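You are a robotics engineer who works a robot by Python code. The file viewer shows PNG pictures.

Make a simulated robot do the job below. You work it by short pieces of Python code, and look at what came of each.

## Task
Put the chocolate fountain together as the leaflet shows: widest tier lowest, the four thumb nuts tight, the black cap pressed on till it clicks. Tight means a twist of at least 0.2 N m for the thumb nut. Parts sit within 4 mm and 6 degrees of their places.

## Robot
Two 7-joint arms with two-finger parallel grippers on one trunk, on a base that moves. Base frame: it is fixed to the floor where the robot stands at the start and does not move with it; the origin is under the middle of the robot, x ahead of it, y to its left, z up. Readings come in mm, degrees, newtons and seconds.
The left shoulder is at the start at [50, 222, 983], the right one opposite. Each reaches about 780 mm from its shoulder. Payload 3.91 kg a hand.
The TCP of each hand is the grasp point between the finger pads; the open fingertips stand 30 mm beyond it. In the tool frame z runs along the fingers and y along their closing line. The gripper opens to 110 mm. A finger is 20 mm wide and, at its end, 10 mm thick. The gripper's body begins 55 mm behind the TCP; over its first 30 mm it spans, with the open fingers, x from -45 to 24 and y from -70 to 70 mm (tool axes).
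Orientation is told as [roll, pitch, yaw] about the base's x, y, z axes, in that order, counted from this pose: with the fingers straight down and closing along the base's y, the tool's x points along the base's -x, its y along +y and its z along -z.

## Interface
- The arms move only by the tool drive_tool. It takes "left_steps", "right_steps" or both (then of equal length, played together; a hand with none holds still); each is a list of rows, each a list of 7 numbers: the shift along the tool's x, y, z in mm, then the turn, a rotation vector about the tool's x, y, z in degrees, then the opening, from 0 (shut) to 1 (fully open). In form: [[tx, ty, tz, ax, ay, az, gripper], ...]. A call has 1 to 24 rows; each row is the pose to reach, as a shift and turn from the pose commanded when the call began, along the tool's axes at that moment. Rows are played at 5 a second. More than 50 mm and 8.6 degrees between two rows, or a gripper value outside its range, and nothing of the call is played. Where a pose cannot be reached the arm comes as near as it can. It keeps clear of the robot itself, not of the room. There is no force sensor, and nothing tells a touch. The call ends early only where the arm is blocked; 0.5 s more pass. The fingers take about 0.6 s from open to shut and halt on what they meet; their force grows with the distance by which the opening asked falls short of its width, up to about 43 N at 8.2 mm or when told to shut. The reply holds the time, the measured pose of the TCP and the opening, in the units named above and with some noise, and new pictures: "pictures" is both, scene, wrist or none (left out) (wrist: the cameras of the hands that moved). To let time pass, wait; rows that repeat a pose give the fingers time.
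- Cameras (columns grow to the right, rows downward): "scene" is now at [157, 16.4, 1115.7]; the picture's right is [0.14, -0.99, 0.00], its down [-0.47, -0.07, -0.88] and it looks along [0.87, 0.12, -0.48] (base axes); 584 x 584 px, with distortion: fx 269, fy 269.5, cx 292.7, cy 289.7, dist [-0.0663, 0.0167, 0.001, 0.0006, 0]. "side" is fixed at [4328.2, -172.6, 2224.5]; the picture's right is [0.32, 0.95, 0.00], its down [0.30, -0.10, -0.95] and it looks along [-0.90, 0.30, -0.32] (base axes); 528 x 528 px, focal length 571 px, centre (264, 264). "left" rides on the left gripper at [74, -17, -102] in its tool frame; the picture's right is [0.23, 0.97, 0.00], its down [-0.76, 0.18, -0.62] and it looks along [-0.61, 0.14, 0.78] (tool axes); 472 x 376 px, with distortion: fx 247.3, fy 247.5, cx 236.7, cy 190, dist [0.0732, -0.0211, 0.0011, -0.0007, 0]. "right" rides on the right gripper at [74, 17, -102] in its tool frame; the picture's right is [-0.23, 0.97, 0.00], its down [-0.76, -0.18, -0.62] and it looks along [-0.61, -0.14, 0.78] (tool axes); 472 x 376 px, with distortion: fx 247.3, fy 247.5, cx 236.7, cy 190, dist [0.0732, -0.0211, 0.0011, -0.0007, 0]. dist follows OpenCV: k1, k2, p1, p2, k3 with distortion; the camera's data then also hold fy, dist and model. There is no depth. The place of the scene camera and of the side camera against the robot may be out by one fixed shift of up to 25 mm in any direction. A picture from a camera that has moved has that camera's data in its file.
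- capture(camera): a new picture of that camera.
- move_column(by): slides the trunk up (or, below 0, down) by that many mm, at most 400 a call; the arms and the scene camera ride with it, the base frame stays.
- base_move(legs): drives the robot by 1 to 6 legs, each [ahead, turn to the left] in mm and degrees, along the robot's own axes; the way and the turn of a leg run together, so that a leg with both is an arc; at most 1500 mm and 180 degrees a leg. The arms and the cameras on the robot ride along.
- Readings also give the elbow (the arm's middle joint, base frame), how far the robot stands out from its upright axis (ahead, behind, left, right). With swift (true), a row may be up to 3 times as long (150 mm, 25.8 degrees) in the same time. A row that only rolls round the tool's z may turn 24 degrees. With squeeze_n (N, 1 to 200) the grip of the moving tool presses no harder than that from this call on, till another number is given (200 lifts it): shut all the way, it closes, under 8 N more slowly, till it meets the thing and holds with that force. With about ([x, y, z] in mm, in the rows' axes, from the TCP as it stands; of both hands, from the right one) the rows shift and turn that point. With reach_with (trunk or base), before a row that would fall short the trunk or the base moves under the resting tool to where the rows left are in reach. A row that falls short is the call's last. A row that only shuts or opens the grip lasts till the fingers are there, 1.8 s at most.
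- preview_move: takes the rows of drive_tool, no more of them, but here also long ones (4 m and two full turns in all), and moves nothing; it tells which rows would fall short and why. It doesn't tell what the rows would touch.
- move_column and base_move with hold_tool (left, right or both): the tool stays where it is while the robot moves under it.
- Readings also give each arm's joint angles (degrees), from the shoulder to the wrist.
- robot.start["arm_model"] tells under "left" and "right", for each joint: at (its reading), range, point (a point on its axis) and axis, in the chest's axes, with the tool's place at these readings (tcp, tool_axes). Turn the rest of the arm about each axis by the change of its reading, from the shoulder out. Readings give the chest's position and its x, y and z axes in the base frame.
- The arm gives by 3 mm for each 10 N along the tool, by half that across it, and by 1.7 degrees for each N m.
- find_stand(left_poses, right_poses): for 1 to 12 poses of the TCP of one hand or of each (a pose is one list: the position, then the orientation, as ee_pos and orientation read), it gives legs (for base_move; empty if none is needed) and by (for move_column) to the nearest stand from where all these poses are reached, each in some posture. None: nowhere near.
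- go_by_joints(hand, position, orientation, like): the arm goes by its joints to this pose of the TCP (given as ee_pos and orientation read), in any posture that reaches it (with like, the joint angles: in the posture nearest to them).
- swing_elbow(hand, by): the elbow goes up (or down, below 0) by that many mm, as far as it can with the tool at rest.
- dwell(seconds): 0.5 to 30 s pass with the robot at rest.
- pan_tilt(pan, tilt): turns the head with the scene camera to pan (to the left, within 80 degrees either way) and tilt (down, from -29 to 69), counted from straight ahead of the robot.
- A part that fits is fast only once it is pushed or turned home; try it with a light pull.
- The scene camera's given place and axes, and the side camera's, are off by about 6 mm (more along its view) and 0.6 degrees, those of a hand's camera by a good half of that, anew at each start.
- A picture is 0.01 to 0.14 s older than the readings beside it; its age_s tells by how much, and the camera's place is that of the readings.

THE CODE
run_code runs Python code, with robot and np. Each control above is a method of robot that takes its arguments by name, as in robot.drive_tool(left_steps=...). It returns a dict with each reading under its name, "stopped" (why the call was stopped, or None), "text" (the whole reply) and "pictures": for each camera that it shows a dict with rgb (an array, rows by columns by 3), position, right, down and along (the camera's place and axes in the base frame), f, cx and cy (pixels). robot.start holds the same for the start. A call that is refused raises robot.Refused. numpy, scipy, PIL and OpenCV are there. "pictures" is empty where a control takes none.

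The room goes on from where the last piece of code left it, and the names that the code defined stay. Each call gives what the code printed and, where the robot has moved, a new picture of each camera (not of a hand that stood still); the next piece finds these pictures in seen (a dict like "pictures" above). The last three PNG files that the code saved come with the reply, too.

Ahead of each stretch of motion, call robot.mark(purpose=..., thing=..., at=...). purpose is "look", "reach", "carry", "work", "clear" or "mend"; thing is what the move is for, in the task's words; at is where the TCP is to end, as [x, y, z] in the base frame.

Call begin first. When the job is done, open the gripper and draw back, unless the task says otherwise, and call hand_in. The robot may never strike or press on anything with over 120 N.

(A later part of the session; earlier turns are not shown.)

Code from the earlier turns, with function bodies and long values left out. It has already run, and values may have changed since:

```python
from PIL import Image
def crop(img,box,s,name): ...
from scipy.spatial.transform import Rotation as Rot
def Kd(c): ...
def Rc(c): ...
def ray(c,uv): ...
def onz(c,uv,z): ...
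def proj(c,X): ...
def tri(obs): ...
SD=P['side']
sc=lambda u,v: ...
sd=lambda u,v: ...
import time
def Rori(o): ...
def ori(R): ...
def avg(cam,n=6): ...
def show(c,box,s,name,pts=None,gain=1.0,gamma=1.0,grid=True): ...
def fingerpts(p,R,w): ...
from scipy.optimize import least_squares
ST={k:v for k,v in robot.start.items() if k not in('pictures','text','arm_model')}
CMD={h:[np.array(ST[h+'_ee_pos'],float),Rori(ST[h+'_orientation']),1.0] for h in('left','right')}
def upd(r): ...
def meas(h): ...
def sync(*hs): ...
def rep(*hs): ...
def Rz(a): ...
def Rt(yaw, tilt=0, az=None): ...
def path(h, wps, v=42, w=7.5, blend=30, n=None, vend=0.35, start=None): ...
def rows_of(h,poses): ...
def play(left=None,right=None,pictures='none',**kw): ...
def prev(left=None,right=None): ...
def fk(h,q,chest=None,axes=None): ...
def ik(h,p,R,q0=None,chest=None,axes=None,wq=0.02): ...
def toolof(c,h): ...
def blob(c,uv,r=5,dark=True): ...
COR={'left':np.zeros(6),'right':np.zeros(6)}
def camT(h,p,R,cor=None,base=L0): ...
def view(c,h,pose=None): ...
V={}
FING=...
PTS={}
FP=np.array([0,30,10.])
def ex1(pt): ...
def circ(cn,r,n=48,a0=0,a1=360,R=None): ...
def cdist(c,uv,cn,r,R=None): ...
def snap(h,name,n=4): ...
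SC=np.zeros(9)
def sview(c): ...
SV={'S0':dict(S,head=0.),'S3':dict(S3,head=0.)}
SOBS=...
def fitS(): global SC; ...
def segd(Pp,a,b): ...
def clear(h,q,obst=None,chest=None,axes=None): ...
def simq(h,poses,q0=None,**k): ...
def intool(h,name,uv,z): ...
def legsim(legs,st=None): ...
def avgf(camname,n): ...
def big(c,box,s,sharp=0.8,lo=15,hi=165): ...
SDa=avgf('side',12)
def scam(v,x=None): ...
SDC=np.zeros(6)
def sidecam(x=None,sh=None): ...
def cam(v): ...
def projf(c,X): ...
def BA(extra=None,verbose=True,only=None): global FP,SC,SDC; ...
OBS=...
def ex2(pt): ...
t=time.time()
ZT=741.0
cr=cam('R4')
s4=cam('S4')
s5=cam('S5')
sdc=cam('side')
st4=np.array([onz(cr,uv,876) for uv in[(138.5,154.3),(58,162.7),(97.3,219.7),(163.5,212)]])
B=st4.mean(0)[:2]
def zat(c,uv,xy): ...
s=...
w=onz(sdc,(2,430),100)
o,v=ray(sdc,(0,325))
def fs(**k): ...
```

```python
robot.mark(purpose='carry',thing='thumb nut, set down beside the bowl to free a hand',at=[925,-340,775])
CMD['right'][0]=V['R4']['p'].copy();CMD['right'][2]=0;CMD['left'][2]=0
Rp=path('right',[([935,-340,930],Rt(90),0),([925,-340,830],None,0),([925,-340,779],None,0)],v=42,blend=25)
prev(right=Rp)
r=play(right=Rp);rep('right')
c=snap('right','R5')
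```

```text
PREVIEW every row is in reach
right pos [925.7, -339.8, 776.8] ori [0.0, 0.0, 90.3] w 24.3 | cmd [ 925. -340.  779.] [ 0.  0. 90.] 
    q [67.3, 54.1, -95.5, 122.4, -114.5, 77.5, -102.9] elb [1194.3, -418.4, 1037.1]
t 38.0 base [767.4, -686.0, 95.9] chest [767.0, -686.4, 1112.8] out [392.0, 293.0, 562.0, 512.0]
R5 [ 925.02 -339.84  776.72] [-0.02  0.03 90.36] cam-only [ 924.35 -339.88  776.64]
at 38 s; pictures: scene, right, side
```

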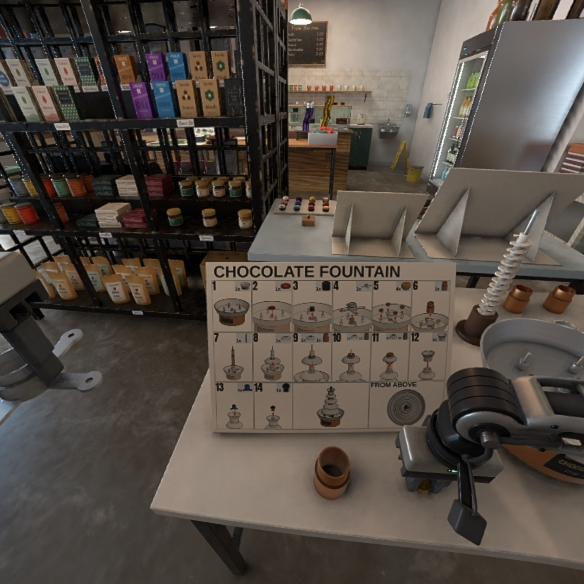

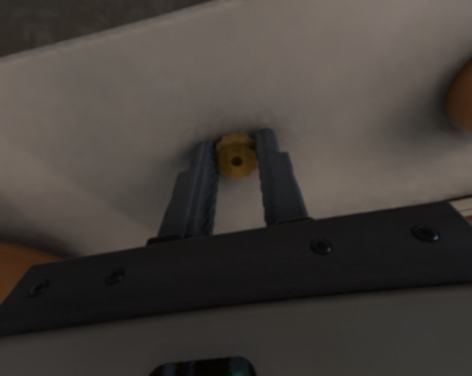

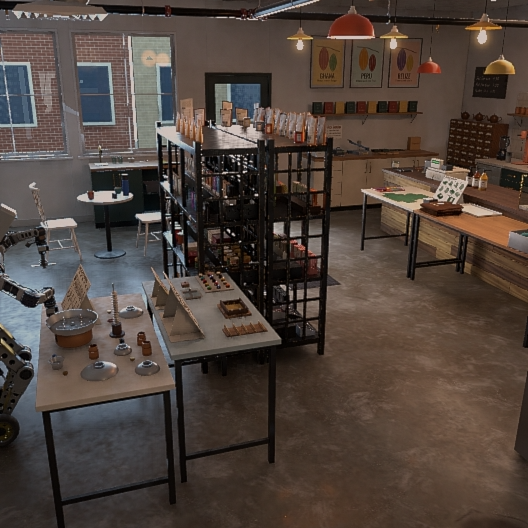

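```python
p=CMD['right'][0]+[0,0,-2.3];R=CMD['right'][1]
r=play(right=[(p,R,0),(p,R,0.36)]);rep('right')
c=snap('right','R6');b=blob(c,(236.4,160.7),8);print(b,onz(c,b,755.5));PTS['nutA2']=onz(c,b,755.5)
def Rtop(az,tilt): return Rt(az-180,tilt,az)
robot.mark(purpose='clear',thing='thumb nut',at=[1000,-325,1025])
Rp=path('right',[([925,-340,815],R,0.42),([930,-340,920],Rt(25),0.5),([1000,-325,1025],Rt(-45),0.5)],v=42,w=17,blend=20)
try: r=play(right=Rp)
except robot.Refused as e:
    print('refused',e)
rep('right')
```

```text
right pos [924.3, -340.1, 775.0] ori [0.0, 0.0, 89.8] w 39.3 | cmd [ 925.  -340.   776.7] [ 0.  0. 90.] 
    q [67.1, 53.8, -95.6, 122.2, -114.8, 77.4, -102.3] elb [1195.4, -417.8, 1034.4]
t 38.7 base [767.4, -686.0, 95.9] chest [767.0, -686.4, 1112.8] out [392.0, 293.0, 562.0, 511.0]
R6 [ 923.81 -340.1   774.94] [ 0.01  0.04 89.83] cam-only [ 923.33 -340.09  774.88]
(np.float64(235.06), np.float64(160.87)) [ 924.57 -338.9   755.5 ]
refused row 2 steps farther than a row can; nothing moved
right pos [924.3, -340.1, 775.0] ori [0.0, 0.0, 89.8] w 39.3 | cmd [ 925.  -340.   776.7] [ 0.  0. 90.] 
    q [67.1, 53.8, -95.6, 122.2, -114.8, 77.4, -102.3] elb [1195.4, -417.8, 1034.4]
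t 38.7 base [767.4, -686.0, 95.9] chest [767.0, -686.4, 1112.8] out [392.0, 293.0, 562.0, 511.0]
at 39 s; pictures: scene, right, side
```

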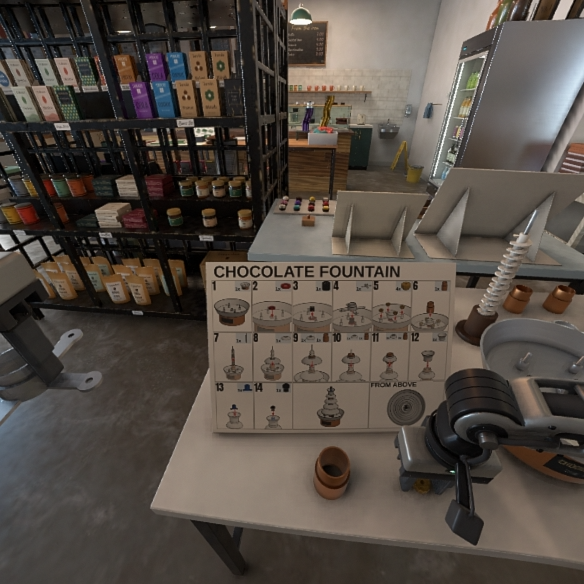

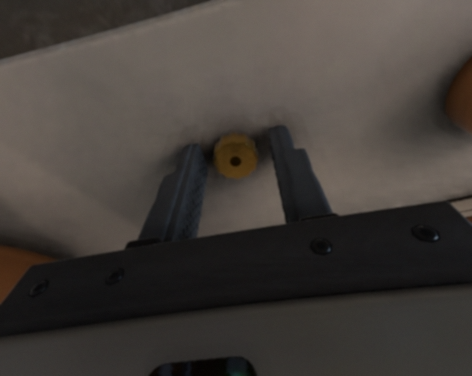

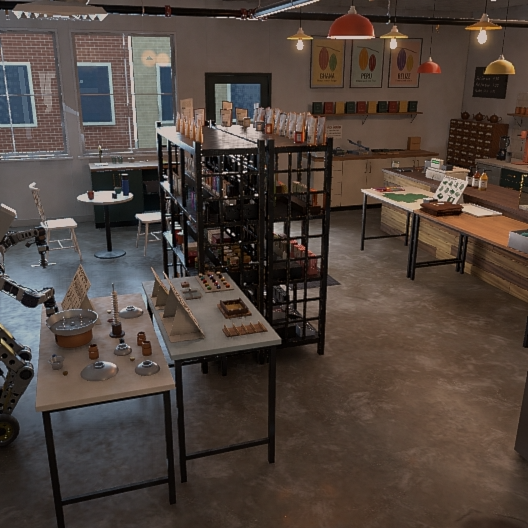

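```python
R=CMD['right'][1]
Rp=path('right',[([925,-340,815],R,0.42),([930,-340,920],Rt(45),0.5),([1000,-325,1025],Rt(-20),0.5)],v=42,w=7.8,blend=20)
r=play(right=Rp);rep('right')
robot.mark(purpose='carry',thing='tower foot, to the stand at the bowl',at=[850,-420,1024])
legs=[[0,-99],[405,0]];print(legsim(legs))
r=upd(robot.base_move(legs=legs));sync();rep()
```

```text
right pos [999.9, -324.6, 1025.1] ori [-0.1, 0.2, -20.1] w 54.4 | cmd [1000. -325. 1025.] [  0.   0. -20.] 
    q [94.0, 68.3, -72.8, 124.3, -76.5, 106.1, -6.1] elb [1240.8, -461.4, 1131.0]
t 42.5 base [767.4, -686.0, 95.9] chest [767.2, -687.6, 1114.2] out [411.0, 293.0, 563.0, 557.0]
[(767, -688, np.float64(-3.3)), (1172, -711, np.float64(-3.3))]
left pos [1535.5, -450.3, 1024.4] ori [-0.1, -0.2, -3.6] w 49.6 | cmd [1535.5 -450.3 1024.4] [-0.1 -0.2 -3.6] 
    q [94.0, 70.8, -73.2, 122.6, 102.5, -106.3, 53.9] elb [1373.2, -225.4, 1130.0]
right pos [1495.3, -1003.4, 1025.5] ori [-0.1, 0.2, -119.3] w 54.4 | cmd [ 1495.3 -1003.4  1025.5] [  -0.1    0.2 -119.3] 
    q [94.0, 68.4, -72.7, 124.4, -76.4, 106.2, -6.2] elb [1319.4, -1217.6, 1130.4]
t 49.4 base [1174.5, -712.4, -3.5] chest [1174.9, -714.7, 1115.3] out [410.0, 293.0, 563.0, 557.0]
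at 49 s; pictures: scene, right, left, side
```

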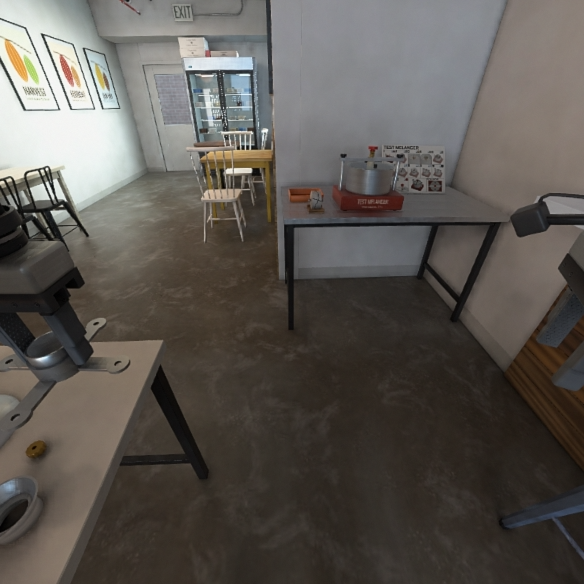

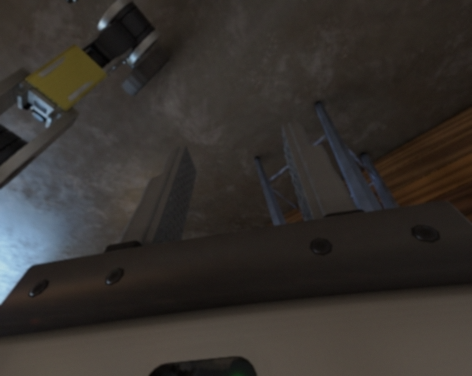

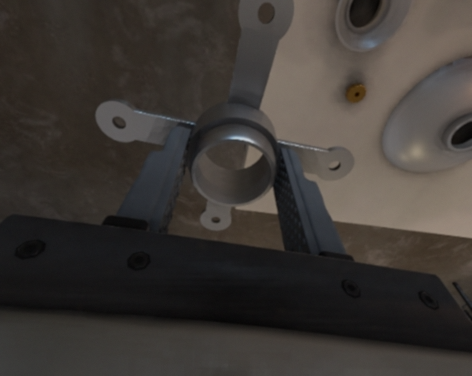

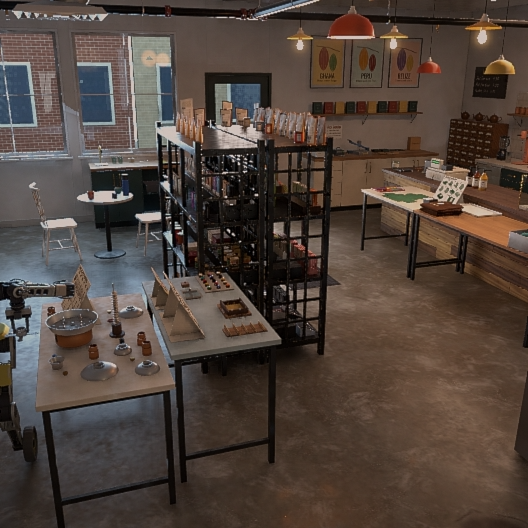

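```python
cl=snap('left','L6',6);cr=snap('right','R7',4);S6=avgf('scene',6);SV['S6']=sview(S6)
sd2=dict(sidecam(),rgb=avgf('side',8)['rgb'])
A=np.array(ST['chest axes']).T;c0=np.array(ST['chest position']);c0[2]=0
pts=[c0+A@[x,y,z] for x in(100,) for y in(100,150,200,250) for z in(100,450,600,700,741,800,900)]
show(sd2,(0,270,110,480),6,'a.png',proj(sd2,pts),gamma=.55)
print(proj(sd2,pts).reshape(4,7,2))
```

```text
L6 [1536.22 -450.16 1024.64] [-0.09 -0.14 -3.56] cam-only [1536.93 -450.03 1024.88]
R7 [ 1495.03 -1003.87  1025.35] [  -0.11    0.19 -119.24] cam-only [ 1494.75 -1004.35  1025.21]
[[[ 12.15 460.44]
  [  3.43 407.38]
  [ -0.51 383.46]
  [ -3.2  367.09]
  [ -4.32 360.28]
  [ -5.95 350.38]
  [ -8.75 333.3 ]]

 [[ 21.53 458.99]
  [ 13.17 406.09]
  [  9.41 382.24]
  [  6.83 365.93]
  [  5.76 359.14]
  [  4.2  349.27]
  [  1.51 332.26]]

 [[ 30.83 457.55]
  [ 22.84 404.8 ]
  [ 19.24 381.03]
  [ 16.77 364.77]
  [ 15.75 358.01]
  [ 14.26 348.17]
  [ 11.69 331.22]]

 [[ 40.07 456.13]
  [ 32.43 403.53]
  [ 28.99 379.84]
  [ 26.64 363.63]
  [ 25.66 356.89]
  [ 24.24 347.08]
  [ 21.78 330.19]]]
at 49 s; pictures: a.png
```

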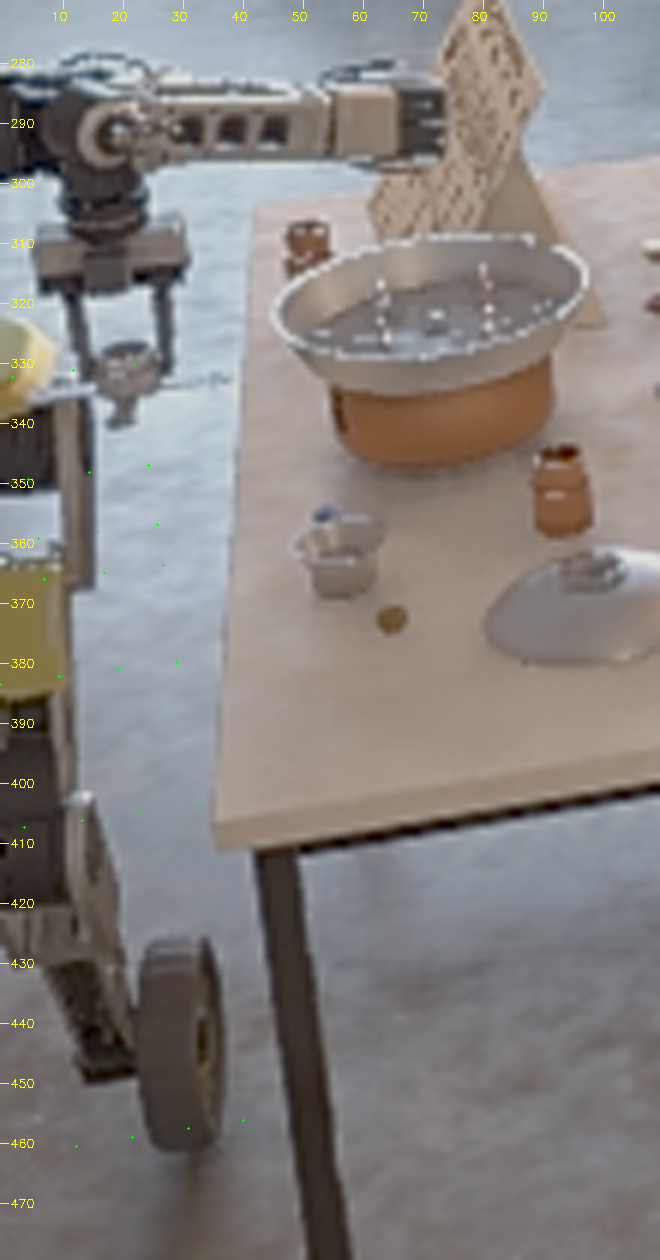

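```python
from scipy.spatial import cKDTree
lb0,lb2,top0,top1=[PTS[k].copy() for k in('lb0','lb2','top0','top1')]
lb1=lb0+np.array([-20,189,0.]);ex=top1-top0
LEAF=np.array([lb0+a*ex+b*(top0-lb0) for a in np.linspace(0,1,43) for b in np.linspace(0,1,31)]+[lb1+a*ex+b*(lb0+0.75*(top0-lb0)-lb1) for a in(.2,.8) for b in np.linspace(0,1,22)])
def cyl(xy,r,z0,z1,r1=None):
    r1=r if r1 is None else r1
    n=max(2,int(np.hypot(z1-z0,r1-r)/7)+1)
    return np.concatenate([circ([xy[0],xy[1],z],rr,max(8,int(rr*0.9))) for z,rr in zip(np.linspace(z0,z1,n),np.linspace(r,r1,n))])
POS=dict(ring=(951,0),cap=(1064,38),auger=(1158,23),coupl=(1281,38),small=(1380,32),tubeA=(1324,143),tubeB=(1446,156),tubeC=(1396,-123),nutC=(1506,70),nutD=(1553,-272),big=(1573,-105),mid=(1627,134),crown=(1450,-312),blue=(1357,-326),tierA=(869,132),nutB=(820,3),tubeR=(784,-343),nutA=(924.6,-339))
OB={'leaf':LEAF,'bowl':np.r_[cyl(B,122,838,880,147),cyl(B,110,741,838),cyl(B,30,838,838,120)],'studs':np.concatenate([cyl(s[:2],3,841,877) for s in st4]),
'auger':np.r_[cyl(POS['auger'],19,815,1018),cyl(POS['auger'],4,1018,1066)],'holder':np.r_[cyl(POS['auger'],26,741,816),cyl(POS['auger'],45,741,752)]}
for k in('tubeA','tubeB','tubeC','tubeR'):OB[k]=cyl(POS[k],26,741,813)
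for k,r_ in(('big',90),('tierA',75),('mid',60),('small',46)):OB[k]=np.r_[cyl(POS[k],r_,745,773,35),cyl(POS[k],26,770,784)]
OB['crown']=cyl(POS['crown'],27,741,790,40)
for k,r_,h_ in(('cap',12,32),('coupl',13,32),('blue',15,25),('nutA',13,15),('nutB',13,15),('nutC',13,15),('nutD',13,15)):OB[k]=cyl(POS[k],r_,741,741+h_)
def shoulder(h,stand=None):
    if stand is None: c=np.array(ST['chest position']);A=np.array(ST['chest axes']).T
    else: c=np.array([stand[0],stand[1],stand[3]],float);A=Rz(stand[2])
    return c+A@[50,222.2 if h=='left' else -222.2,0]
def elbow(h,S_,W,sw=0):
    d=np.linalg.norm(W-S_);u=(W-S_)/d;a=(298**2-288.7**2+d*d)/(2*d);r_=np.sqrt(max(298**2-a*a,0))
    o=np.cross([0,0,1],u);o/=np.linalg.norm(o);up=np.cross(u,o);o=o if h=='left' else -o
    return S_+a*u+r_*(np.cos(np.radians(sw))*o+np.sin(np.radians(sw))*up),d
def boxd(Q,lo,hi):
    d=np.maximum(np.array(lo)-Q,Q-np.array(hi));return np.linalg.norm(np.maximum(d,0),axis=1)+np.minimum(d.max(1),0)
def capd(Q,a,b,r0,r1):
    a=np.array(a,float);b=np.array(b,float);t=np.clip((Q-a)@(b-a)/((b-a)@(b-a)),0,1);return np.linalg.norm(Q-a-t[:,None]*(b-a),axis=1)-(r0+(r1-r0)*t)
def check(h,p,R,w=50,stand=None,sws=(-15,15),skip=(),E=None):
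    p=np.array(p,float);S_=shoulder(h,stand);W=p-190*R[:,2];sy=-17 if h=='left' else 17;out={}
    Es=[elbow(h,S_,W,s)[0] for s in sws] if E is None else [np.array(E)];d=np.linalg.norm(W-S_)
    for k,X in OB.items():
        if k in skip: continue
        Q=(X-p)@R;Qa=Q.copy();Qa[:,1]=abs(Qa[:,1])
        ds={'fing':min(boxd(Qa,[-10,w/2,8],[10,w/2+11,30]).min(),boxd(Qa,[-11,w/2,-55],[11,w/2+19,8]).min()),'body':min(boxd(Q,[-45,-70,-85],[24,70,-55]).min(),boxd(Q,[-47,-71,-118],[34,71,-85]).min()),'wrist':capd(Q,[0,0,-135],[0,0,-190],42,50).min(),'cam':capd(Q,[82,sy,-110],[45,0,-150],28,14).min(),
            'fore':min(capd(X,W,e,48,66).min() for e in Es),'upper':min(capd(X,e,S_,72,68).min() for e in Es)}
        m=min(ds,key=ds.get);out[k+':'+m]=ds[m]
    low=min([(p+R@[x,y,z])[2] for x,z in((-45,-55),(24,-55),(-47,-118)) for y in(-70,70)]+[(p+R@[82,sy,-110])[2]-28,W[2]-50])
    out['table']=low-ZT
    pitch=max(np.degrees(np.arccos(np.clip((W-e)@R[:,2]/np.linalg.norm(W-e),-1,1))) for e in Es)
    srt=sorted(out.items(),key=lambda kv:kv[1])
    return d,pitch,srt
def cs_(res,n=3): return 'd%.0f pitch%.0f '%res[:2]+' '.join('%s %.0f'%kv for kv in res[2][:n])
def worst(h,poses,skip=(),stand=None,sws=(-15,15),every=False):
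    best={};dm=[];pm=0
    for i,(p,R,g) in enumerate(poses):
        d,pi,s=check(h,p,R,max(g*110,20),stand,sws,skip);dm.append(d);pm=max(pm,pi)
        if every: print(i,p.round(0),cs_((d,pi,s)))
        for k,v in s:
            if k not in best or v<best[k][0]: best[k]=(v,i)
    print('d %.0f..%.0f pitch %.0f |'%(min(dm),max(dm),pm),' '.join('%s %.0f@%d'%(k,*v) for k,v in sorted(best.items(),key=lambda kv:kv[1][0])[:5]))
for stand in[(1200,-620,110,1000),(1160,-620,110,1000),(1130,-620,110,1000)]:
    print(stand,shoulder('right',stand))
    for az,tilt in[(150,25),(150,35),(135,35),(165,30),(180,25),(150,45)]:
        R=Rtop(az,tilt);p=np.array([951,0,745.])-22*R[:,2]
        print('  ',az,tilt,cs_(check('right',p,R,50,stand),4))
    print('   coupl',cs_(check('right',[1281,38,785],Rt(-70),45,stand,skip=['coupl'])),'| nutC',cs_(check('right',[1506,70,775],Rt(-70),45,stand,skip=['nutC'])))
    print('   left spider',cs_(check('left',[*B,895],Rt(135),50,stand)),'| nutA',cs_(check('left',[924,-339,775],Rt(90),45,stand,skip=['nutA'])))
```

```text
(1200, -620, 110, 1000) [1391.7  -497.02 1000.  ]
   150 25 d583 pitch61 bowl:fore 11 studs:upper 13 cap:body 24 leaf:fore 40
   150 35 d556 pitch52 bowl:upper -13 studs:fore -8 cap:body 12 table 41
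   135 35 d549 pitch54 bowl:upper -13 studs:fore -8 leaf:wrist 25 cap:body 33
   165 30 d583 pitch60 bowl:fore 3 studs:upper 14 cap:body 19 auger:fore 43
   180 25 d612 pitch70 bowl:fore 14 studs:upper 21 cap:body 36 auger:fore 39
   150 45 d535 pitch41 bowl:upper -33 studs:fore -26 cap:body 8 table 27
   coupl d547 pitch93 small:fing 21 auger:body 31 holder:body 35 | nutC d579 pitch89 mid:fing 41 tubeB:cam 47 small:fing 49
   left spider d481 pitch107 studs:fing 22 bowl:fing 27 leaf:fore 138 | nutA d316 pitch99 bowl:body 43 tubeR:body 47 leaf:body 74
(1160, -620, 110, 1000) [1351.7  -497.02 1000.  ]
   150 25 d559 pitch64 studs:fore 6 bowl:fore 7 cap:body 24 leaf:wrist 42
   150 35 d533 pitch53 bowl:upper -23 studs:fore -12 cap:body 12 table 41
   135 35 d524 pitch56 bowl:upper -22 studs:fore -14 leaf:wrist 25 cap:body 33
   165 30 d561 pitch61 bowl:fore -1 studs:fore -0 cap:body 19 auger:fore 36
   180 25 d590 pitch71 bowl:fore 14 studs:upper 22 cap:body 36 auger:fore 42
   150 45 d512 pitch42 bowl:upper -37 studs:fore -28 cap:body 8 table 27
   coupl d540 pitch93 small:fing 21 auger:body 31 holder:body 35 | nutC d589 pitch87 mid:fing 41 tubeB:cam 47 small:fing 49
   left spider d499 pitch106 studs:fing 22 bowl:fing 27 leaf:fore 137 | nutA d312 pitch99 bowl:body 43 tubeR:body 47 leaf:body 74
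(1130, -620, 110, 1000) [1321.7  -497.02 1000.  ]
   150 25 d543 pitch65 studs:fore -0 bowl:fore 5 cap:body 24 leaf:wrist 42
   150 35 d517 pitch54 bowl:upper -27 studs:fore -15 cap:body 12 table 41
   135 35 d507 pitch57 bowl:upper -27 studs:fore -17 leaf:wrist 25 cap:body 33
   165 30 d546 pitch61 studs:fore -4 bowl:upper -4 cap:body 19 auger:fore 34
   180 25 d574 pitch71 bowl:fore 8 studs:fore 13 auger:fore 33 cap:body 36
   150 45 d497 pitch43 bowl:upper -40 studs:fore -30 cap:body 8 table 27
   coupl d537 pitch94 small:fing 21 auger:body 31 holder:body 35 | nutC d597 pitch87 mid:fing 41 tubeB:cam 47 small:fing 49
   left spider d514 pitch106 studs:fing 22 bowl:fing 27 leaf:fore 138 | nutA d313 pitch99 bowl:body 43 tubeR:body 47 leaf:body 74
at 49 s; pictures: none, as the robot has not moved
```

```python
res=[]
for X,hd,y in[(1100,110,-620),(1140,110,-620),(1180,110,-620),(1120,125,-645),(1160,125,-645),(1200,125,-645),(1100,100,-595),(1140,100,-595)]:
  for z in(1050,1113):
    stand=(X,y,hd,z);best=[]
    for az in(135,150,165):
      for tilt in(15,20,25,30,35):
        R=Rtop(az,tilt);p=np.array([951,0,745.])-22*R[:,2]
        d,pi,s=check('right',p,R,50,stand)
        if d<572: best.append((min(s[0][1],30)-tilt*.2,az,tilt,cs_((d,pi,s))))
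    best.sort(reverse=True)
    print(stand,best[0][1:] if best else None,'| coupl d%.0f nutC d%.0f spider d%.0f'%(np.linalg.norm(np.array([1281,38,975])-shoulder('right',stand)),np.linalg.norm(np.array([1506,70,965])-shoulder('right',stand)),np.linalg.norm(np.array([*B,1085])-shoulder('left',stand))))
```

```text
(1100, -620, 110, 1050) (165, 15, 'd571 pitch71 bowl:fore 28 leaf:fore 34 studs:fore 37') | coupl d540 nutC d612 spider d524
(1100, -620, 110, 1113) (150, 20, 'd564 pitch58 bowl:fore 30 cap:body 31 leaf:fore 31') | coupl d553 nutC d624 spider d524
(1140, -620, 110, 1050) (150, 20, 'd570 pitch64 bowl:fore 22 cap:body 31 studs:fore 33') | coupl d543 nutC d599 spider d503
(1140, -620, 110, 1113) (135, 25, 'd565 pitch52 leaf:fore 20 bowl:fore 21 cap:body 37') | coupl d555 nutC d611 spider d502
(1180, -620, 110, 1050) (150, 30, 'd566 pitch52 bowl:fore 5 cap:body 18 studs:fore 21') | coupl d548 nutC d589 spider d484
(1180, -620, 110, 1113) (135, 35, 'd565 pitch40 bowl:fore -2 studs:fore 19 leaf:wrist 25') | coupl d560 nutC d601 spider d483
(1120, -645, 125, 1050) (165, 15, 'd544 pitch72 bowl:fore 23 studs:upper 25 leaf:fore 41') | coupl d520 nutC d600 spider d577
(1120, -645, 125, 1113) (165, 15, 'd559 pitch65 leaf:fore 36 bowl:fore 38 cap:body 42') | coupl d533 nutC d612 spider d577
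(1160, -645, 125, 1050) (165, 15, 'd565 pitch71 bowl:fore 27 studs:upper 34 leaf:fore 39') | coupl d521 nutC d586 spider d560
(1160, -645, 125, 1113) (165, 20, 'd569 pitch60 bowl:fore 33 cap:body 35 leaf:fore 47') | coupl d534 nutC d598 spider d560
(1200, -645, 125, 1050) (150, 20, 'd566 pitch64 bowl:fore 21 cap:body 31 studs:fore 33') | coupl d525 nutC d574 spider d546
(1200, -645, 125, 1113) (150, 25, 'd568 pitch52 bowl:fore 22 cap:body 24 leaf:fore 41') | coupl d538 nutC d586 spider d545
(1100, -595, 100, 1050) (150, 20, 'd566 pitch64 bowl:fore 21 cap:body 31 studs:fore 31') | coupl d551 nutC d615 spider d473
(1100, -595, 100, 1113) (150, 25, 'd569 pitch52 bowl:fore 22 cap:body 24 leaf:fore 39') | coupl d563 nutC d627 spider d473
(1140, -595, 100, 1050) (135, 25, 'd568 pitch58 bowl:fore 14 leaf:fore 20 studs:fore 23') | coupl d555 nutC d604 spider d449
(1140, -595, 100, 1113) (135, 30, 'd571 pitch45 bowl:fore 11 leaf:wrist 22 studs:fore 30') | coupl d567 nutC d616 spider d449
at 49 s; pictures: none, as the robot has not moved
```

```python
robot.mark(purpose='carry',thing='tower foot, to the stand at the bowl',at=[720,-463,1024])
legs=[[0,121],[85,0]];print(legsim(legs))
r=upd(robot.base_move(legs=legs));sync();rep()
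cr=snap('right','R8',8);S7=avgf('scene',10);SV['S7']=sview(S7)
sd2=dict(sidecam(),rgb=avgf('side',8)['rgb'])
show(sd2,(0,270,110,480),4,'a.png',gamma=.55)
show(cr,(90,0,390,260),4,'b.png',proj(cr,st4),gamma=.7)
```

```text
[(1175, -715, np.float64(117.3)), (1136, -639, np.float64(117.3))]
left pos [717.5, -479.2, 1025.9] ori [-0.1, -0.1, 119.1] w 49.6 | cmd [ 717.5 -479.2 1025.9] [ -0.1  -0.1 119.1] 
    q [93.9, 70.8, -73.2, 122.6, 102.5, -106.3, 54.0] elb [619.3, -737.6, 1129.4]
right pos [1204.7, -215.5, 1024.8] ori [0.1, 0.2, 3.3] w 54.4 | cmd [1204.7 -215.5 1024.8] [0.1 0.2 3.3] 
    q [93.9, 68.3, -72.7, 124.5, -76.5, 106.1, -6.1] elb [1480.4, -249.4, 1127.3]
t 55.8 base [1135.0, -638.8, 119.0] chest [1133.7, -641.4, 1116.1] out [411.0, 293.0, 563.0, 557.0]
R8 [1204.65 -215.96 1024.61] [0.01 0.18 3.36] cam-only [1204.6  -216.42 1024.41]
at 56 s; pictures: scene, right, left, side, a.png, b.png
```

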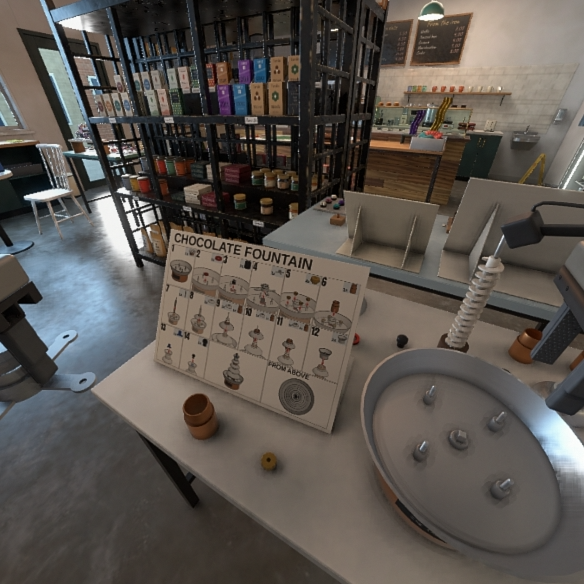

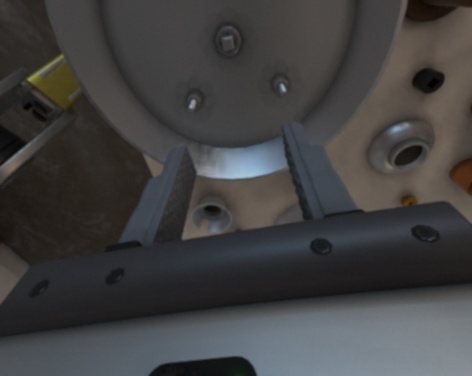

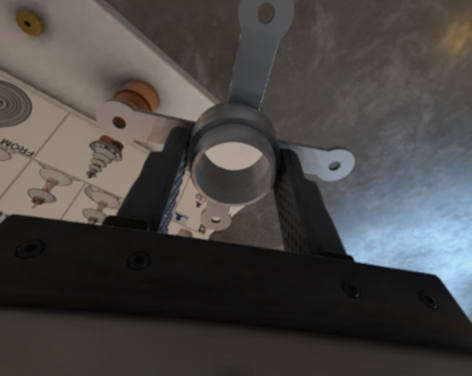

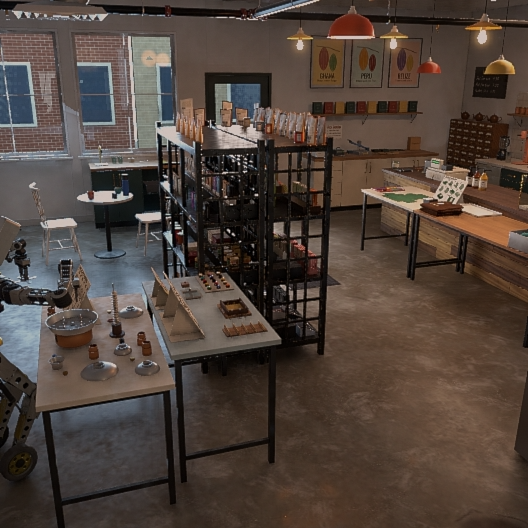

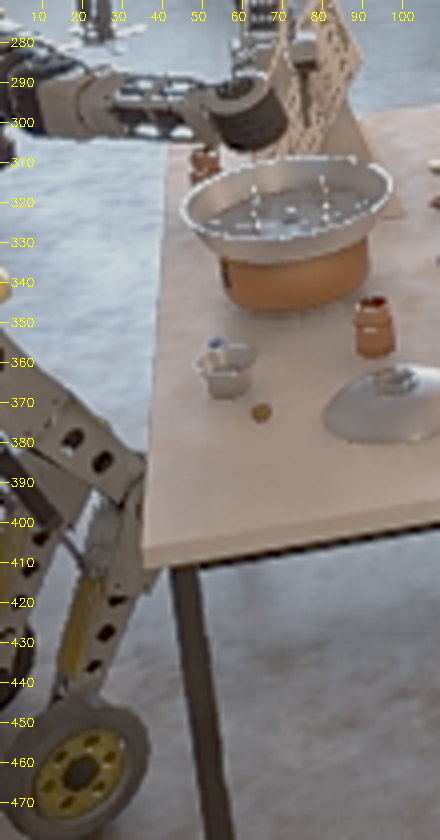

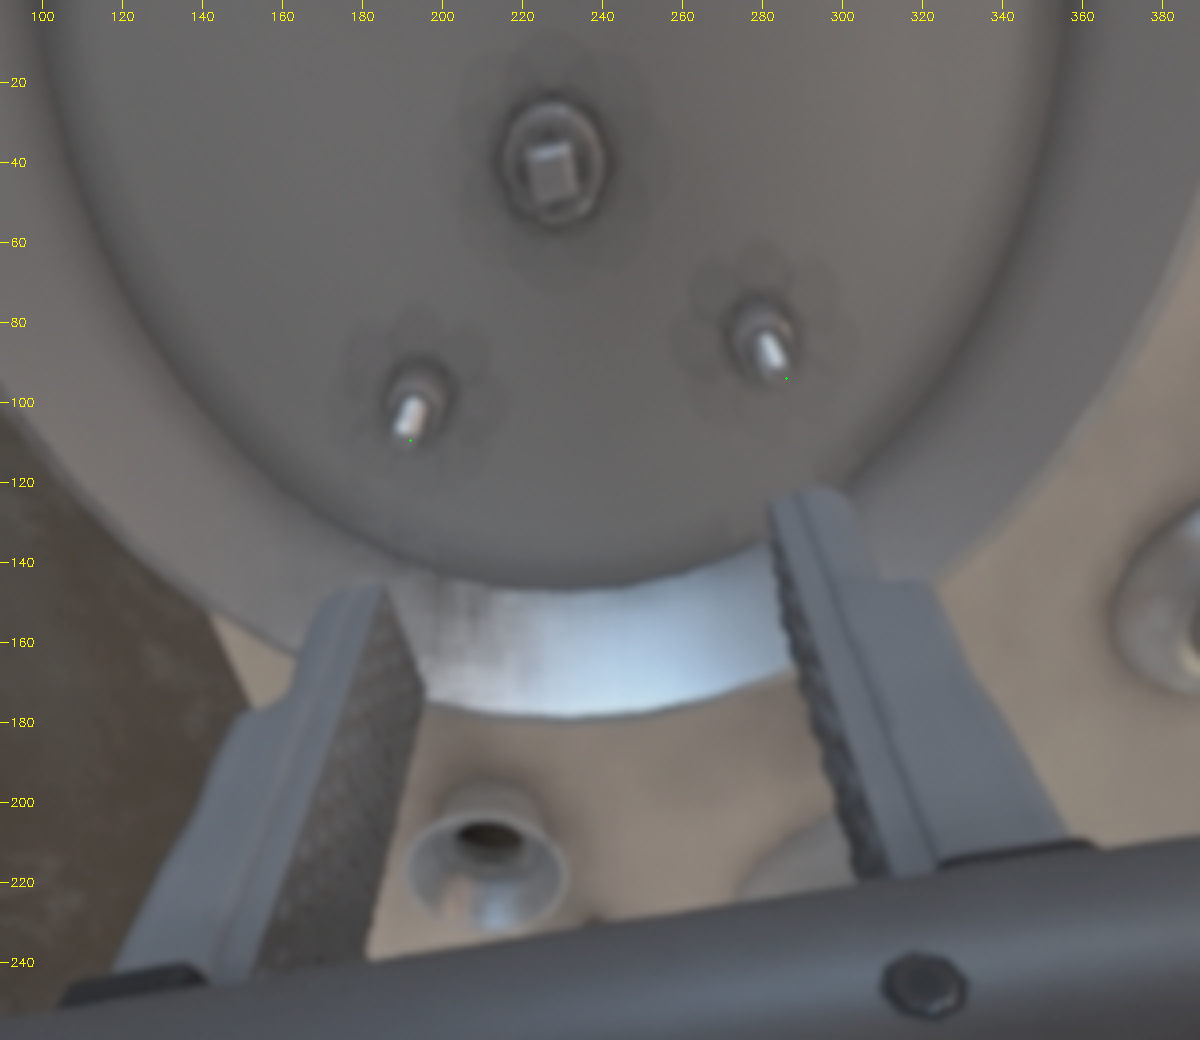

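```python
R8f=avgf('right',20);S7f=avgf('scene',20)
a=big(R8f,(205,15,255,65),12,lo=40,hi=160);b=big(R8f,(405,55,455,105),12,lo=0,hi=90)
Image.fromarray(np.hstack([a,b])).save('a.png')
s7=cam('S7');s7['rgb']=S7f['rgb']
show(s7,(400,370,530,510),8,'b.png',proj(s7,st4),gamma=.8)
show(s7,(345,220,584,370),5,'c.png',gamma=.8)
```

```text
at 56 s; pictures: a.png, b.png, c.png
```

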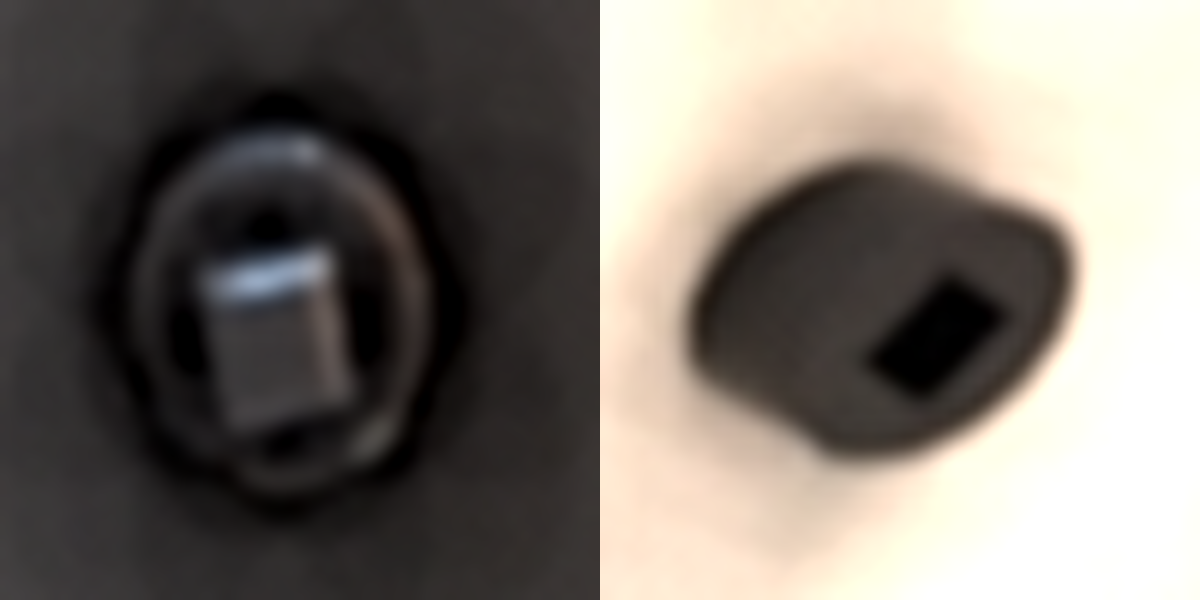

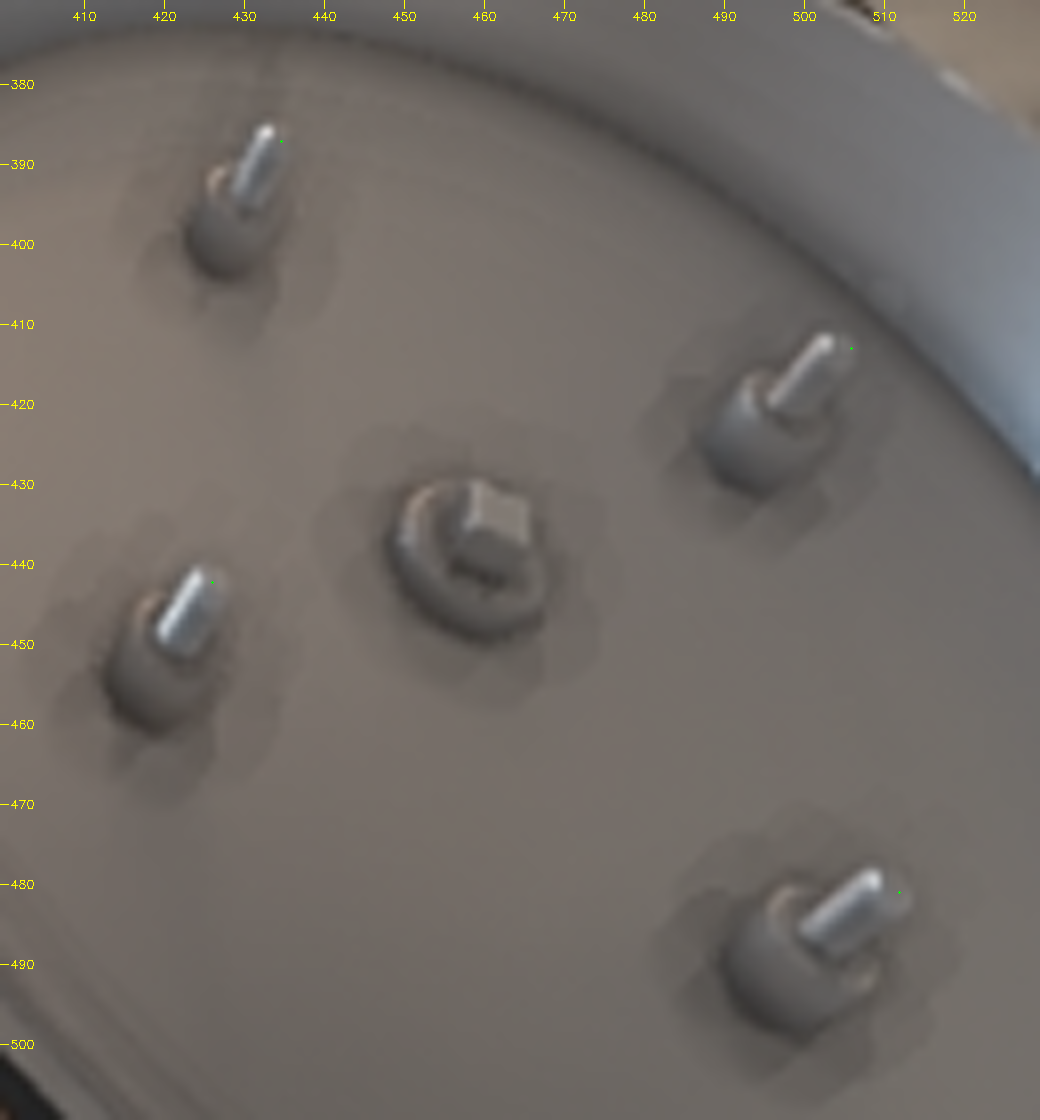

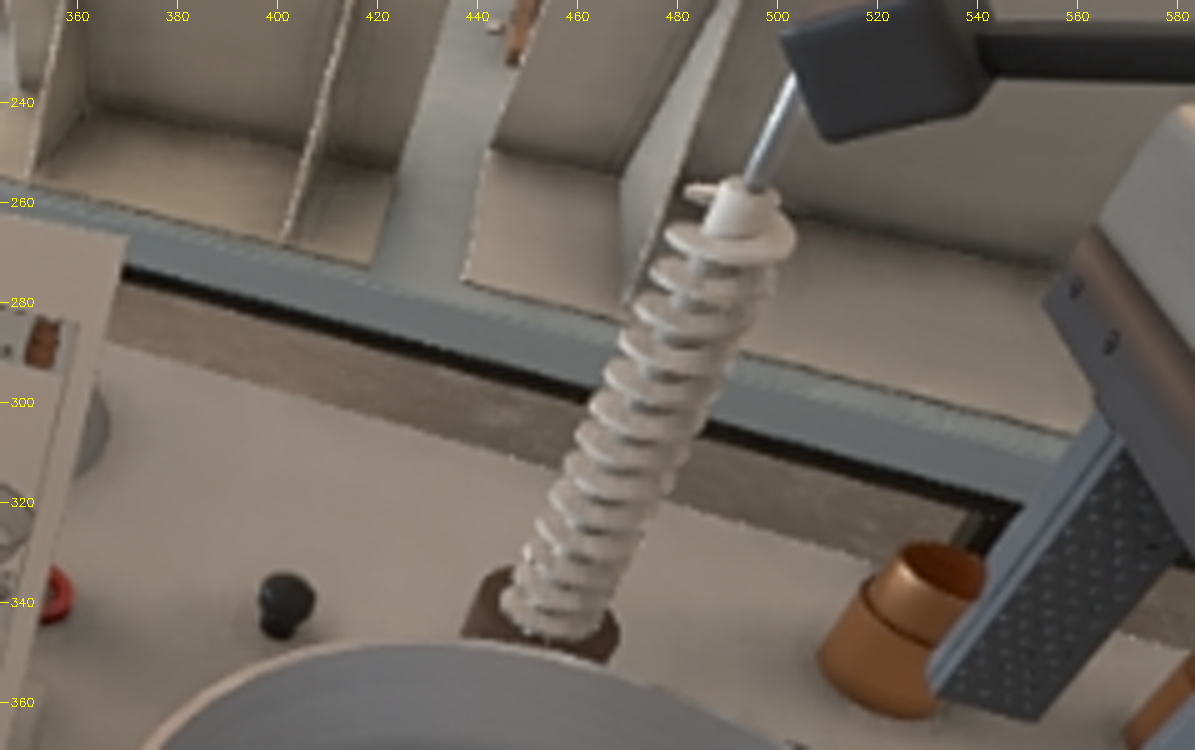

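```python
OBS+=[('S7','sD',(433.3,387),.6),('S7','sC',(504.2,413.2),.6),('S7','sA',(425.3,442.3),.6),('S7','sB',(510,480.5),.6),('R8','sB',(191.5,108.5),.7),('R8','sC',(284.5,92.3),.7),('R4','sB',(58,163.3),1),('R4','sC',(96.5,219.7),1),
('S7','shaft',(462,433.6),.4),('R8','shaft',(227.9,44.1),.4),('R4','shaft',(121,181),1),('S7','top1',(370,267),.8)]
def ex3(pt):
    H=np.array([pt[k] for k in('sA','sB','sC','sD')]);c=H.mean(0)
    return np.r_[ex2(pt),(H[:,2]-c[2])/.2,(H[0]+H[2]-H[1]-H[3])[:2]/.2,((H[0]-H[2])-Rz(-90)@(H[1]-H[3]))[:2]/.2,(pt['shaft']-c)[:2]/.2,(np.linalg.norm(H[0]-H[2])-np.linalg.norm(pt['h0']-pt['h2']))/.5]
BA(ex3,only=['sA','sB','sC','sD','shaft','h0','nutA'])
st4=np.array([PTS[k] for k in('sA','sB','sC','sD')]);B=st4.mean(0)[:2];print(B,np.degrees(np.arctan2(*(st4[2]-st4[0])[1::-1])))
cr=cam('R8');s7=cam('S7')
q=np.array([onz(cr,uv,PTS['shaft'][2]) for uv in[(222.2,39.9),(232.2,38.3),(233.8,48),(223.5,50.5)]]);print(q,[np.degrees(np.arctan2(*(q[(i+1)%4]-q[i])[1::-1])).round(0) for i in range(4)])
q=np.array([onz(cr,uv,768) for uv in[(433.7,76.6),(438.7,80.8),(431.3,88.1),(426.3,84.7)]]);print(q,[np.degrees(np.arctan2(*(q[(i+1)%4]-q[i])[1::-1])).round(0) for i in range(4)])
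s=least_squares(lambda x:np.r_[cdist(cr,[(215.6,40),(240.5,40),(228,56),(227,25.5)],[*B,x[0]],x[1])],[843,11]);print('boss',s.x,s.fun)
print('boss top',zat(s7,(459.3,437.8),B),'shoulder',zat(s7,(502.7,486.7),st4[1,:2]),zat(s7,(420.8,449.3),st4[0,:2]),'foot',zat(s7,(497,492.7),st4[1,:2]))
print('ring',tri([(cam('S4'),(299.6,277.5)),(s7,(352.7,337.5))]),'cap top',tri([(cam('S4'),(288.5,256.5)),(s7,(402,337.3))]))
```

```text
L0 dv [-0.17  0.05 -0.1 ] h0(-0.0,-0.1) h3(0.0,-0.2) h2(0.0,0.1)
L1 dv [ 0.46  0.16 -0.19] h0(0.2,0.2) h1(-0.1,-0.0) h3(-0.2,0.0) h2(-0.0,-0.1) nutA(0.1,-0.0)
L2 dv [-0.32 -0.05  0.24] h0(0.0,0.0) h1(-0.0,0.0) h2(0.0,0.1) h3(0.1,-0.2) nutA(-0.1,-0.0)
L5 dv [-0.03  0.02 -0.  ] lb0(0.2,0.1)
R0 dv [ 0.04 -0.14  0.02] h1(-0.1,0.1) h2(0.1,-0.1) lb0(-0.5,0.2) cR(-0.1,0.6)
R1 dv [-0.01 -0.14  0.  ] nutA(-0.1,0.0)
R2 dv [0.14 0.12 0.06] nutA(0.0,0.0)
R4 dv [-0.01 -0.04 -0.07] lb2(0.1,0.1) sA(-0.7,-0.2) sD(0.1,0.5) sB(0.3,-0.7) sC(1.2,-0.5) shaft(-0.2,0.9)
R8 dv [-0.06 -0.    0.05] sB(-0.2,0.5) sC(-0.4,0.5) shaft(0.2,-0.3)
S0 dv [ 0.17 -0.04  0.21] h0(-0.0,0.1) h1(-0.1,0.1) h3(0.2,-0.9)
S3 dv [ 0.02  0.16 -0.01] h0(-0.0,0.0) h3(-0.1,-0.1) h2(0.1,0.2) h1(0.1,0.0) nutA(0.0,0.1) lb0(-0.8,-0.2) top0(-0.4,-0.8) top1(0.0,0.0) cR(0.0,0.2) nutB(0.0,0.0)
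S4 dv [-0.15 -0.08 -0.14] top0(0.4,1.0) top1(-0.3,-0.3) cFL(0.3,-0.2) cFR(-0.1,0.1) nutB(0.0,0.0)
S5 dv [-0.15 -0.05 -0.09] lb2(0.0,0.2) lb0(-0.2,0.2) top0(-0.0,0.4) top1(0.1,0.1) cR(-0.4,-0.4) sA(0.0,-0.1) sD(-0.1,-0.1) augtip(0.0,0.1)
S7 dv [0.1  0.03 0.01] sD(0.6,-0.4) sC(-0.4,-0.1) sA(0.1,0.2) sB(-0.1,0.1) shaft(0.0,0.0) top1(-0.2,0.1)
side dv [0.01 0.01 0.  ] top0(-0.2,0.1) top1(-0.1,0.2) cR(-0.3,-0.7) sA(-0.1,-0.1) sD(0.0,0.6) augtip(0.1,-0.2) cFL(0.3,-0.4) cFR(-0.1,0.0) nutB(0.2,0.3)
cost 44.05517730142016
left [-0.76  1.93  3.49 -0.14 -0.04  0.36] +- [0.67 0.46 1.26 0.16 0.15 0.1 ]
right [-2.73  0.67  0.85  0.1  -0.17 -0.21] +- [0.69 0.41 1.17 0.16 0.12 0.1 ]
finger [ 1.17 29.5   9.54] SC [-4.89 20.23 -9.03 -2.77  1.14  2.77  0.04 -0.14 -0.15] side [ 1.18  2.63  0.72 -0.    0.19 -0.21]
h0 [557.9  119.07 743.56] +- [0.62 0.33 1.44]
nutA [622.46 -16.79 755.56] +- [0.75 0.42 1.52]
sA [1122.34 -265.01  876.11] +- [0.64 0.61 1.7 ]
sB [1216.09 -265.02  876.13] +- [0.7  0.59 1.71]
sC [1216.11 -171.29  876.14] +- [0.75 0.61 1.71]
sD [1122.36 -171.29  876.09] +- [0.69 0.65 1.71]
shaft [1169.3  -218.23  859.25] +- [0.63 0.55 1.95]
[1169.22 -218.15] 44.98513618037457
[[1165.53 -222.95  859.25]
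 [1165.86 -213.7   859.25]
 [1173.52 -213.6   859.25]
 [1173.87 -223.49  859.25]] [np.float64(88.0), np.float64(1.0), np.float64(-88.0), np.float64(176.0)]
[[1267.58   34.15  768.  ]
 [1274.32   42.05  768.  ]
 [1282.42   35.69  768.  ]
 [1276.55   28.01  768.  ]] [np.float64(50.0), np.float64(-38.0), np.float64(-127.0), np.float64(146.0)]
boss [846.84  12.18] [ 0.24 -0.65  0.07  0.27]
boss top (np.float64(848.0), 0.4) shoulder (np.float64(857.9), 0.1) (np.float64(856.8), 0.4) foot (np.float64(841.1), 1.0)
ring (array([952.31,   0.86, 747.27]), [0.3, 0.3]) cap top (array([1060.52,   38.41,  766.99]), [0.1, 0.1])
at 56 s; pictures: none, as the robot has not moved
```

```python
POS['ring']=(952.3,0.9);POS['cap']=(1060.5,38.4);POS['coupl']=(1275.2,35)
OB['cap']=cyl(POS['cap'],11,741,768);OB['coupl']=cyl(POS['coupl'],13,741,768)
OB['studs']=np.concatenate([cyl(s[:2],3,841,877) for s in st4])
for dz in(0,-60):
    stand=(1133.7,-641.4,119,1116+dz)
    for az,tilt in[(135,12),(135,15),(135,18),(145,15),(145,18),(145,21),(155,18),(155,21)]:
        R=Rtop(az,tilt);p=np.array([952.3,0.9,745.])-28*R[:,2]
        print(dz,az,tilt,cs_(check('right',p,R,55,stand,sws=(-10,10)),4))
```

```text
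0 135 12 d581 pitch64 leaf:fore 5 bowl:fore 50 cap:body 54 tierA:fing 66
0 135 15 d571 pitch61 leaf:fore 11 bowl:fore 45 cap:body 52 studs:fore 62
0 135 18 d562 pitch59 leaf:fore 15 bowl:fore 39 cap:body 50 studs:fore 57
0 145 15 d574 pitch61 leaf:fore 19 bowl:fore 45 cap:body 47 tierA:fing 60
0 145 18 d565 pitch59 leaf:fore 25 bowl:fore 40 cap:body 44 studs:fore 59
0 145 21 d556 pitch56 leaf:fore 30 bowl:fore 34 cap:body 40 studs:fore 55
0 155 18 d570 pitch59 leaf:fore 33 bowl:fore 41 cap:body 43 tierA:fing 54
0 155 21 d563 pitch56 bowl:fore 36 cap:body 39 leaf:fore 40 tierA:fing 54
-60 135 12 d568 pitch71 leaf:fore 12 bowl:fore 37 studs:fore 46 cap:body 54
-60 135 15 d557 pitch68 leaf:fore 16 bowl:fore 33 studs:fore 44 cap:body 52
-60 135 18 d547 pitch66 leaf:fore 18 bowl:fore 29 studs:fore 41 cap:body 50
-60 145 15 d560 pitch68 leaf:fore 24 bowl:fore 34 studs:fore 45 cap:body 47
-60 145 18 d550 pitch65 leaf:fore 28 bowl:fore 30 studs:fore 42 cap:body 44
-60 145 21 d541 pitch62 bowl:fore 25 leaf:fore 32 studs:fore 36 cap:body 40
-60 155 18 d556 pitch66 bowl:fore 30 leaf:fore 38 cap:body 43 studs:fore 43
-60 155 21 d548 pitch63 bowl:fore 26 studs:fore 37 cap:body 39 leaf:fore 43
at 56 s; pictures: none, as the robot has not moved
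```

```python
CMD['right'][0]=V['R8']['p'].copy();CMD['right'][2]=0.5
Rr=Rtop(155,18);pg=np.array([952.3,0.9,745.])-27*Rr[:,2]
pre=pg+np.array([12,-5,55])
Rp=path('right',[([1110,-105,960],Rtop(160,10),0.5),([1040,-25,880],Rtop(155,18),0.5),(pre,Rr,0.5)],v=40,blend=30)
worst('right',Rp,every=True,sws=(-10,10))
prev(right=Rp+[(pg,Rr,.5)])
```

```text
0 [1191. -200. 1015.] d321 pitch105 studs:fing 109 bowl:fing 134 auger:body 145
1 [1168. -174. 1000.] d345 pitch101 studs:fing 101 bowl:fing 110 auger:body 114
2 [1146. -147.  984.] d369 pitch97 studs:fing 78 bowl:fing 83 auger:body 84
3 [1123. -120.  969.] d394 pitch93 bowl:fing 59 auger:body 59 studs:fing 62
4 [1102.  -95.  950.] d418 pitch88 bowl:fing 40 auger:body 42 studs:fing 62
5 [1082.  -72.  927.] d441 pitch83 bowl:fing 16 auger:body 27 leaf:body 69
6 [1061.  -50.  905.] d465 pitch78 auger:body 15 bowl:fing 27 leaf:body 45
7 [1041.  -28.  882.] d489 pitch73 auger:body 6 leaf:body 32 bowl:body 40
8 [1013.  -18.  858.] d513 pitch70 leaf:body 24 auger:body 24 bowl:body 31
9 [984. -11. 835.] d537 pitch67 leaf:body 34 bowl:body 47 auger:fore 47
10 [972.  -8. 826.] d547 pitch65 leaf:wrist 30 auger:fore 53 bowl:body 54
d 321..547 pitch 105 | auger:body 6@7 bowl:fing 16@5 leaf:body 24@8 leaf:wrist 30@10 bowl:body 31@8
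PREVIEW every row is in reach
at 56 s; pictures: scene, side
```

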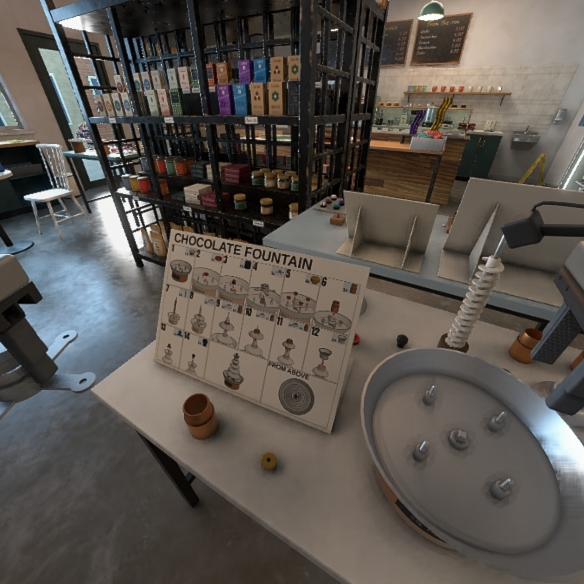

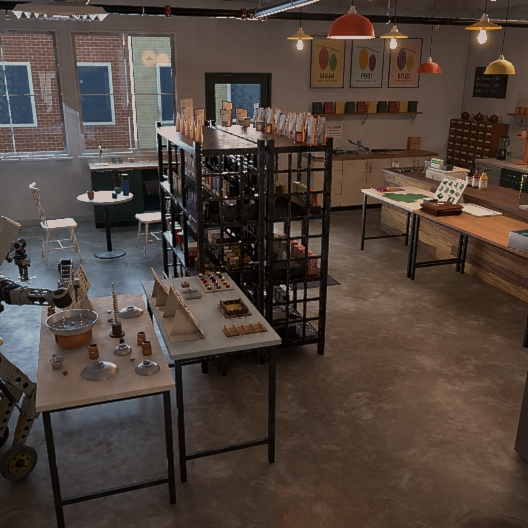

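```python
pre=pg+np.array([6,0,55])
for via in([[1065,-85,1005],[985,12,965],[960,10,890]],[[1060,-95,1010],[990,5,975],[955,12,900]],[[1070,-90,1000],[1000,5,960],[958,12,890]]):
    Rp=path('right',[(via[0],Rtop(160,10),0.5),(via[1],Rtop(155,16),0.5),(via[2],Rr,0.5),(pre,Rr,0.5)],v=40,blend=25)
    worst('right',Rp,sws=(-10,10))
```

```text
d 325..558 pitch 106 | leaf:body 22@9 leaf:fing 30@6 leaf:fore 30@12 auger:body 39@6 auger:fore 54@11
d 325..560 pitch 106 | leaf:body 19@9 leaf:fing 25@6 leaf:fore 30@12 auger:body 45@6 auger:fore 55@12
d 324..560 pitch 106 | leaf:body 22@9 leaf:fore 30@12 auger:body 32@6 leaf:fing 35@6 auger:fore 55@11
at 56 s; pictures: none, as the robot has not moved
```

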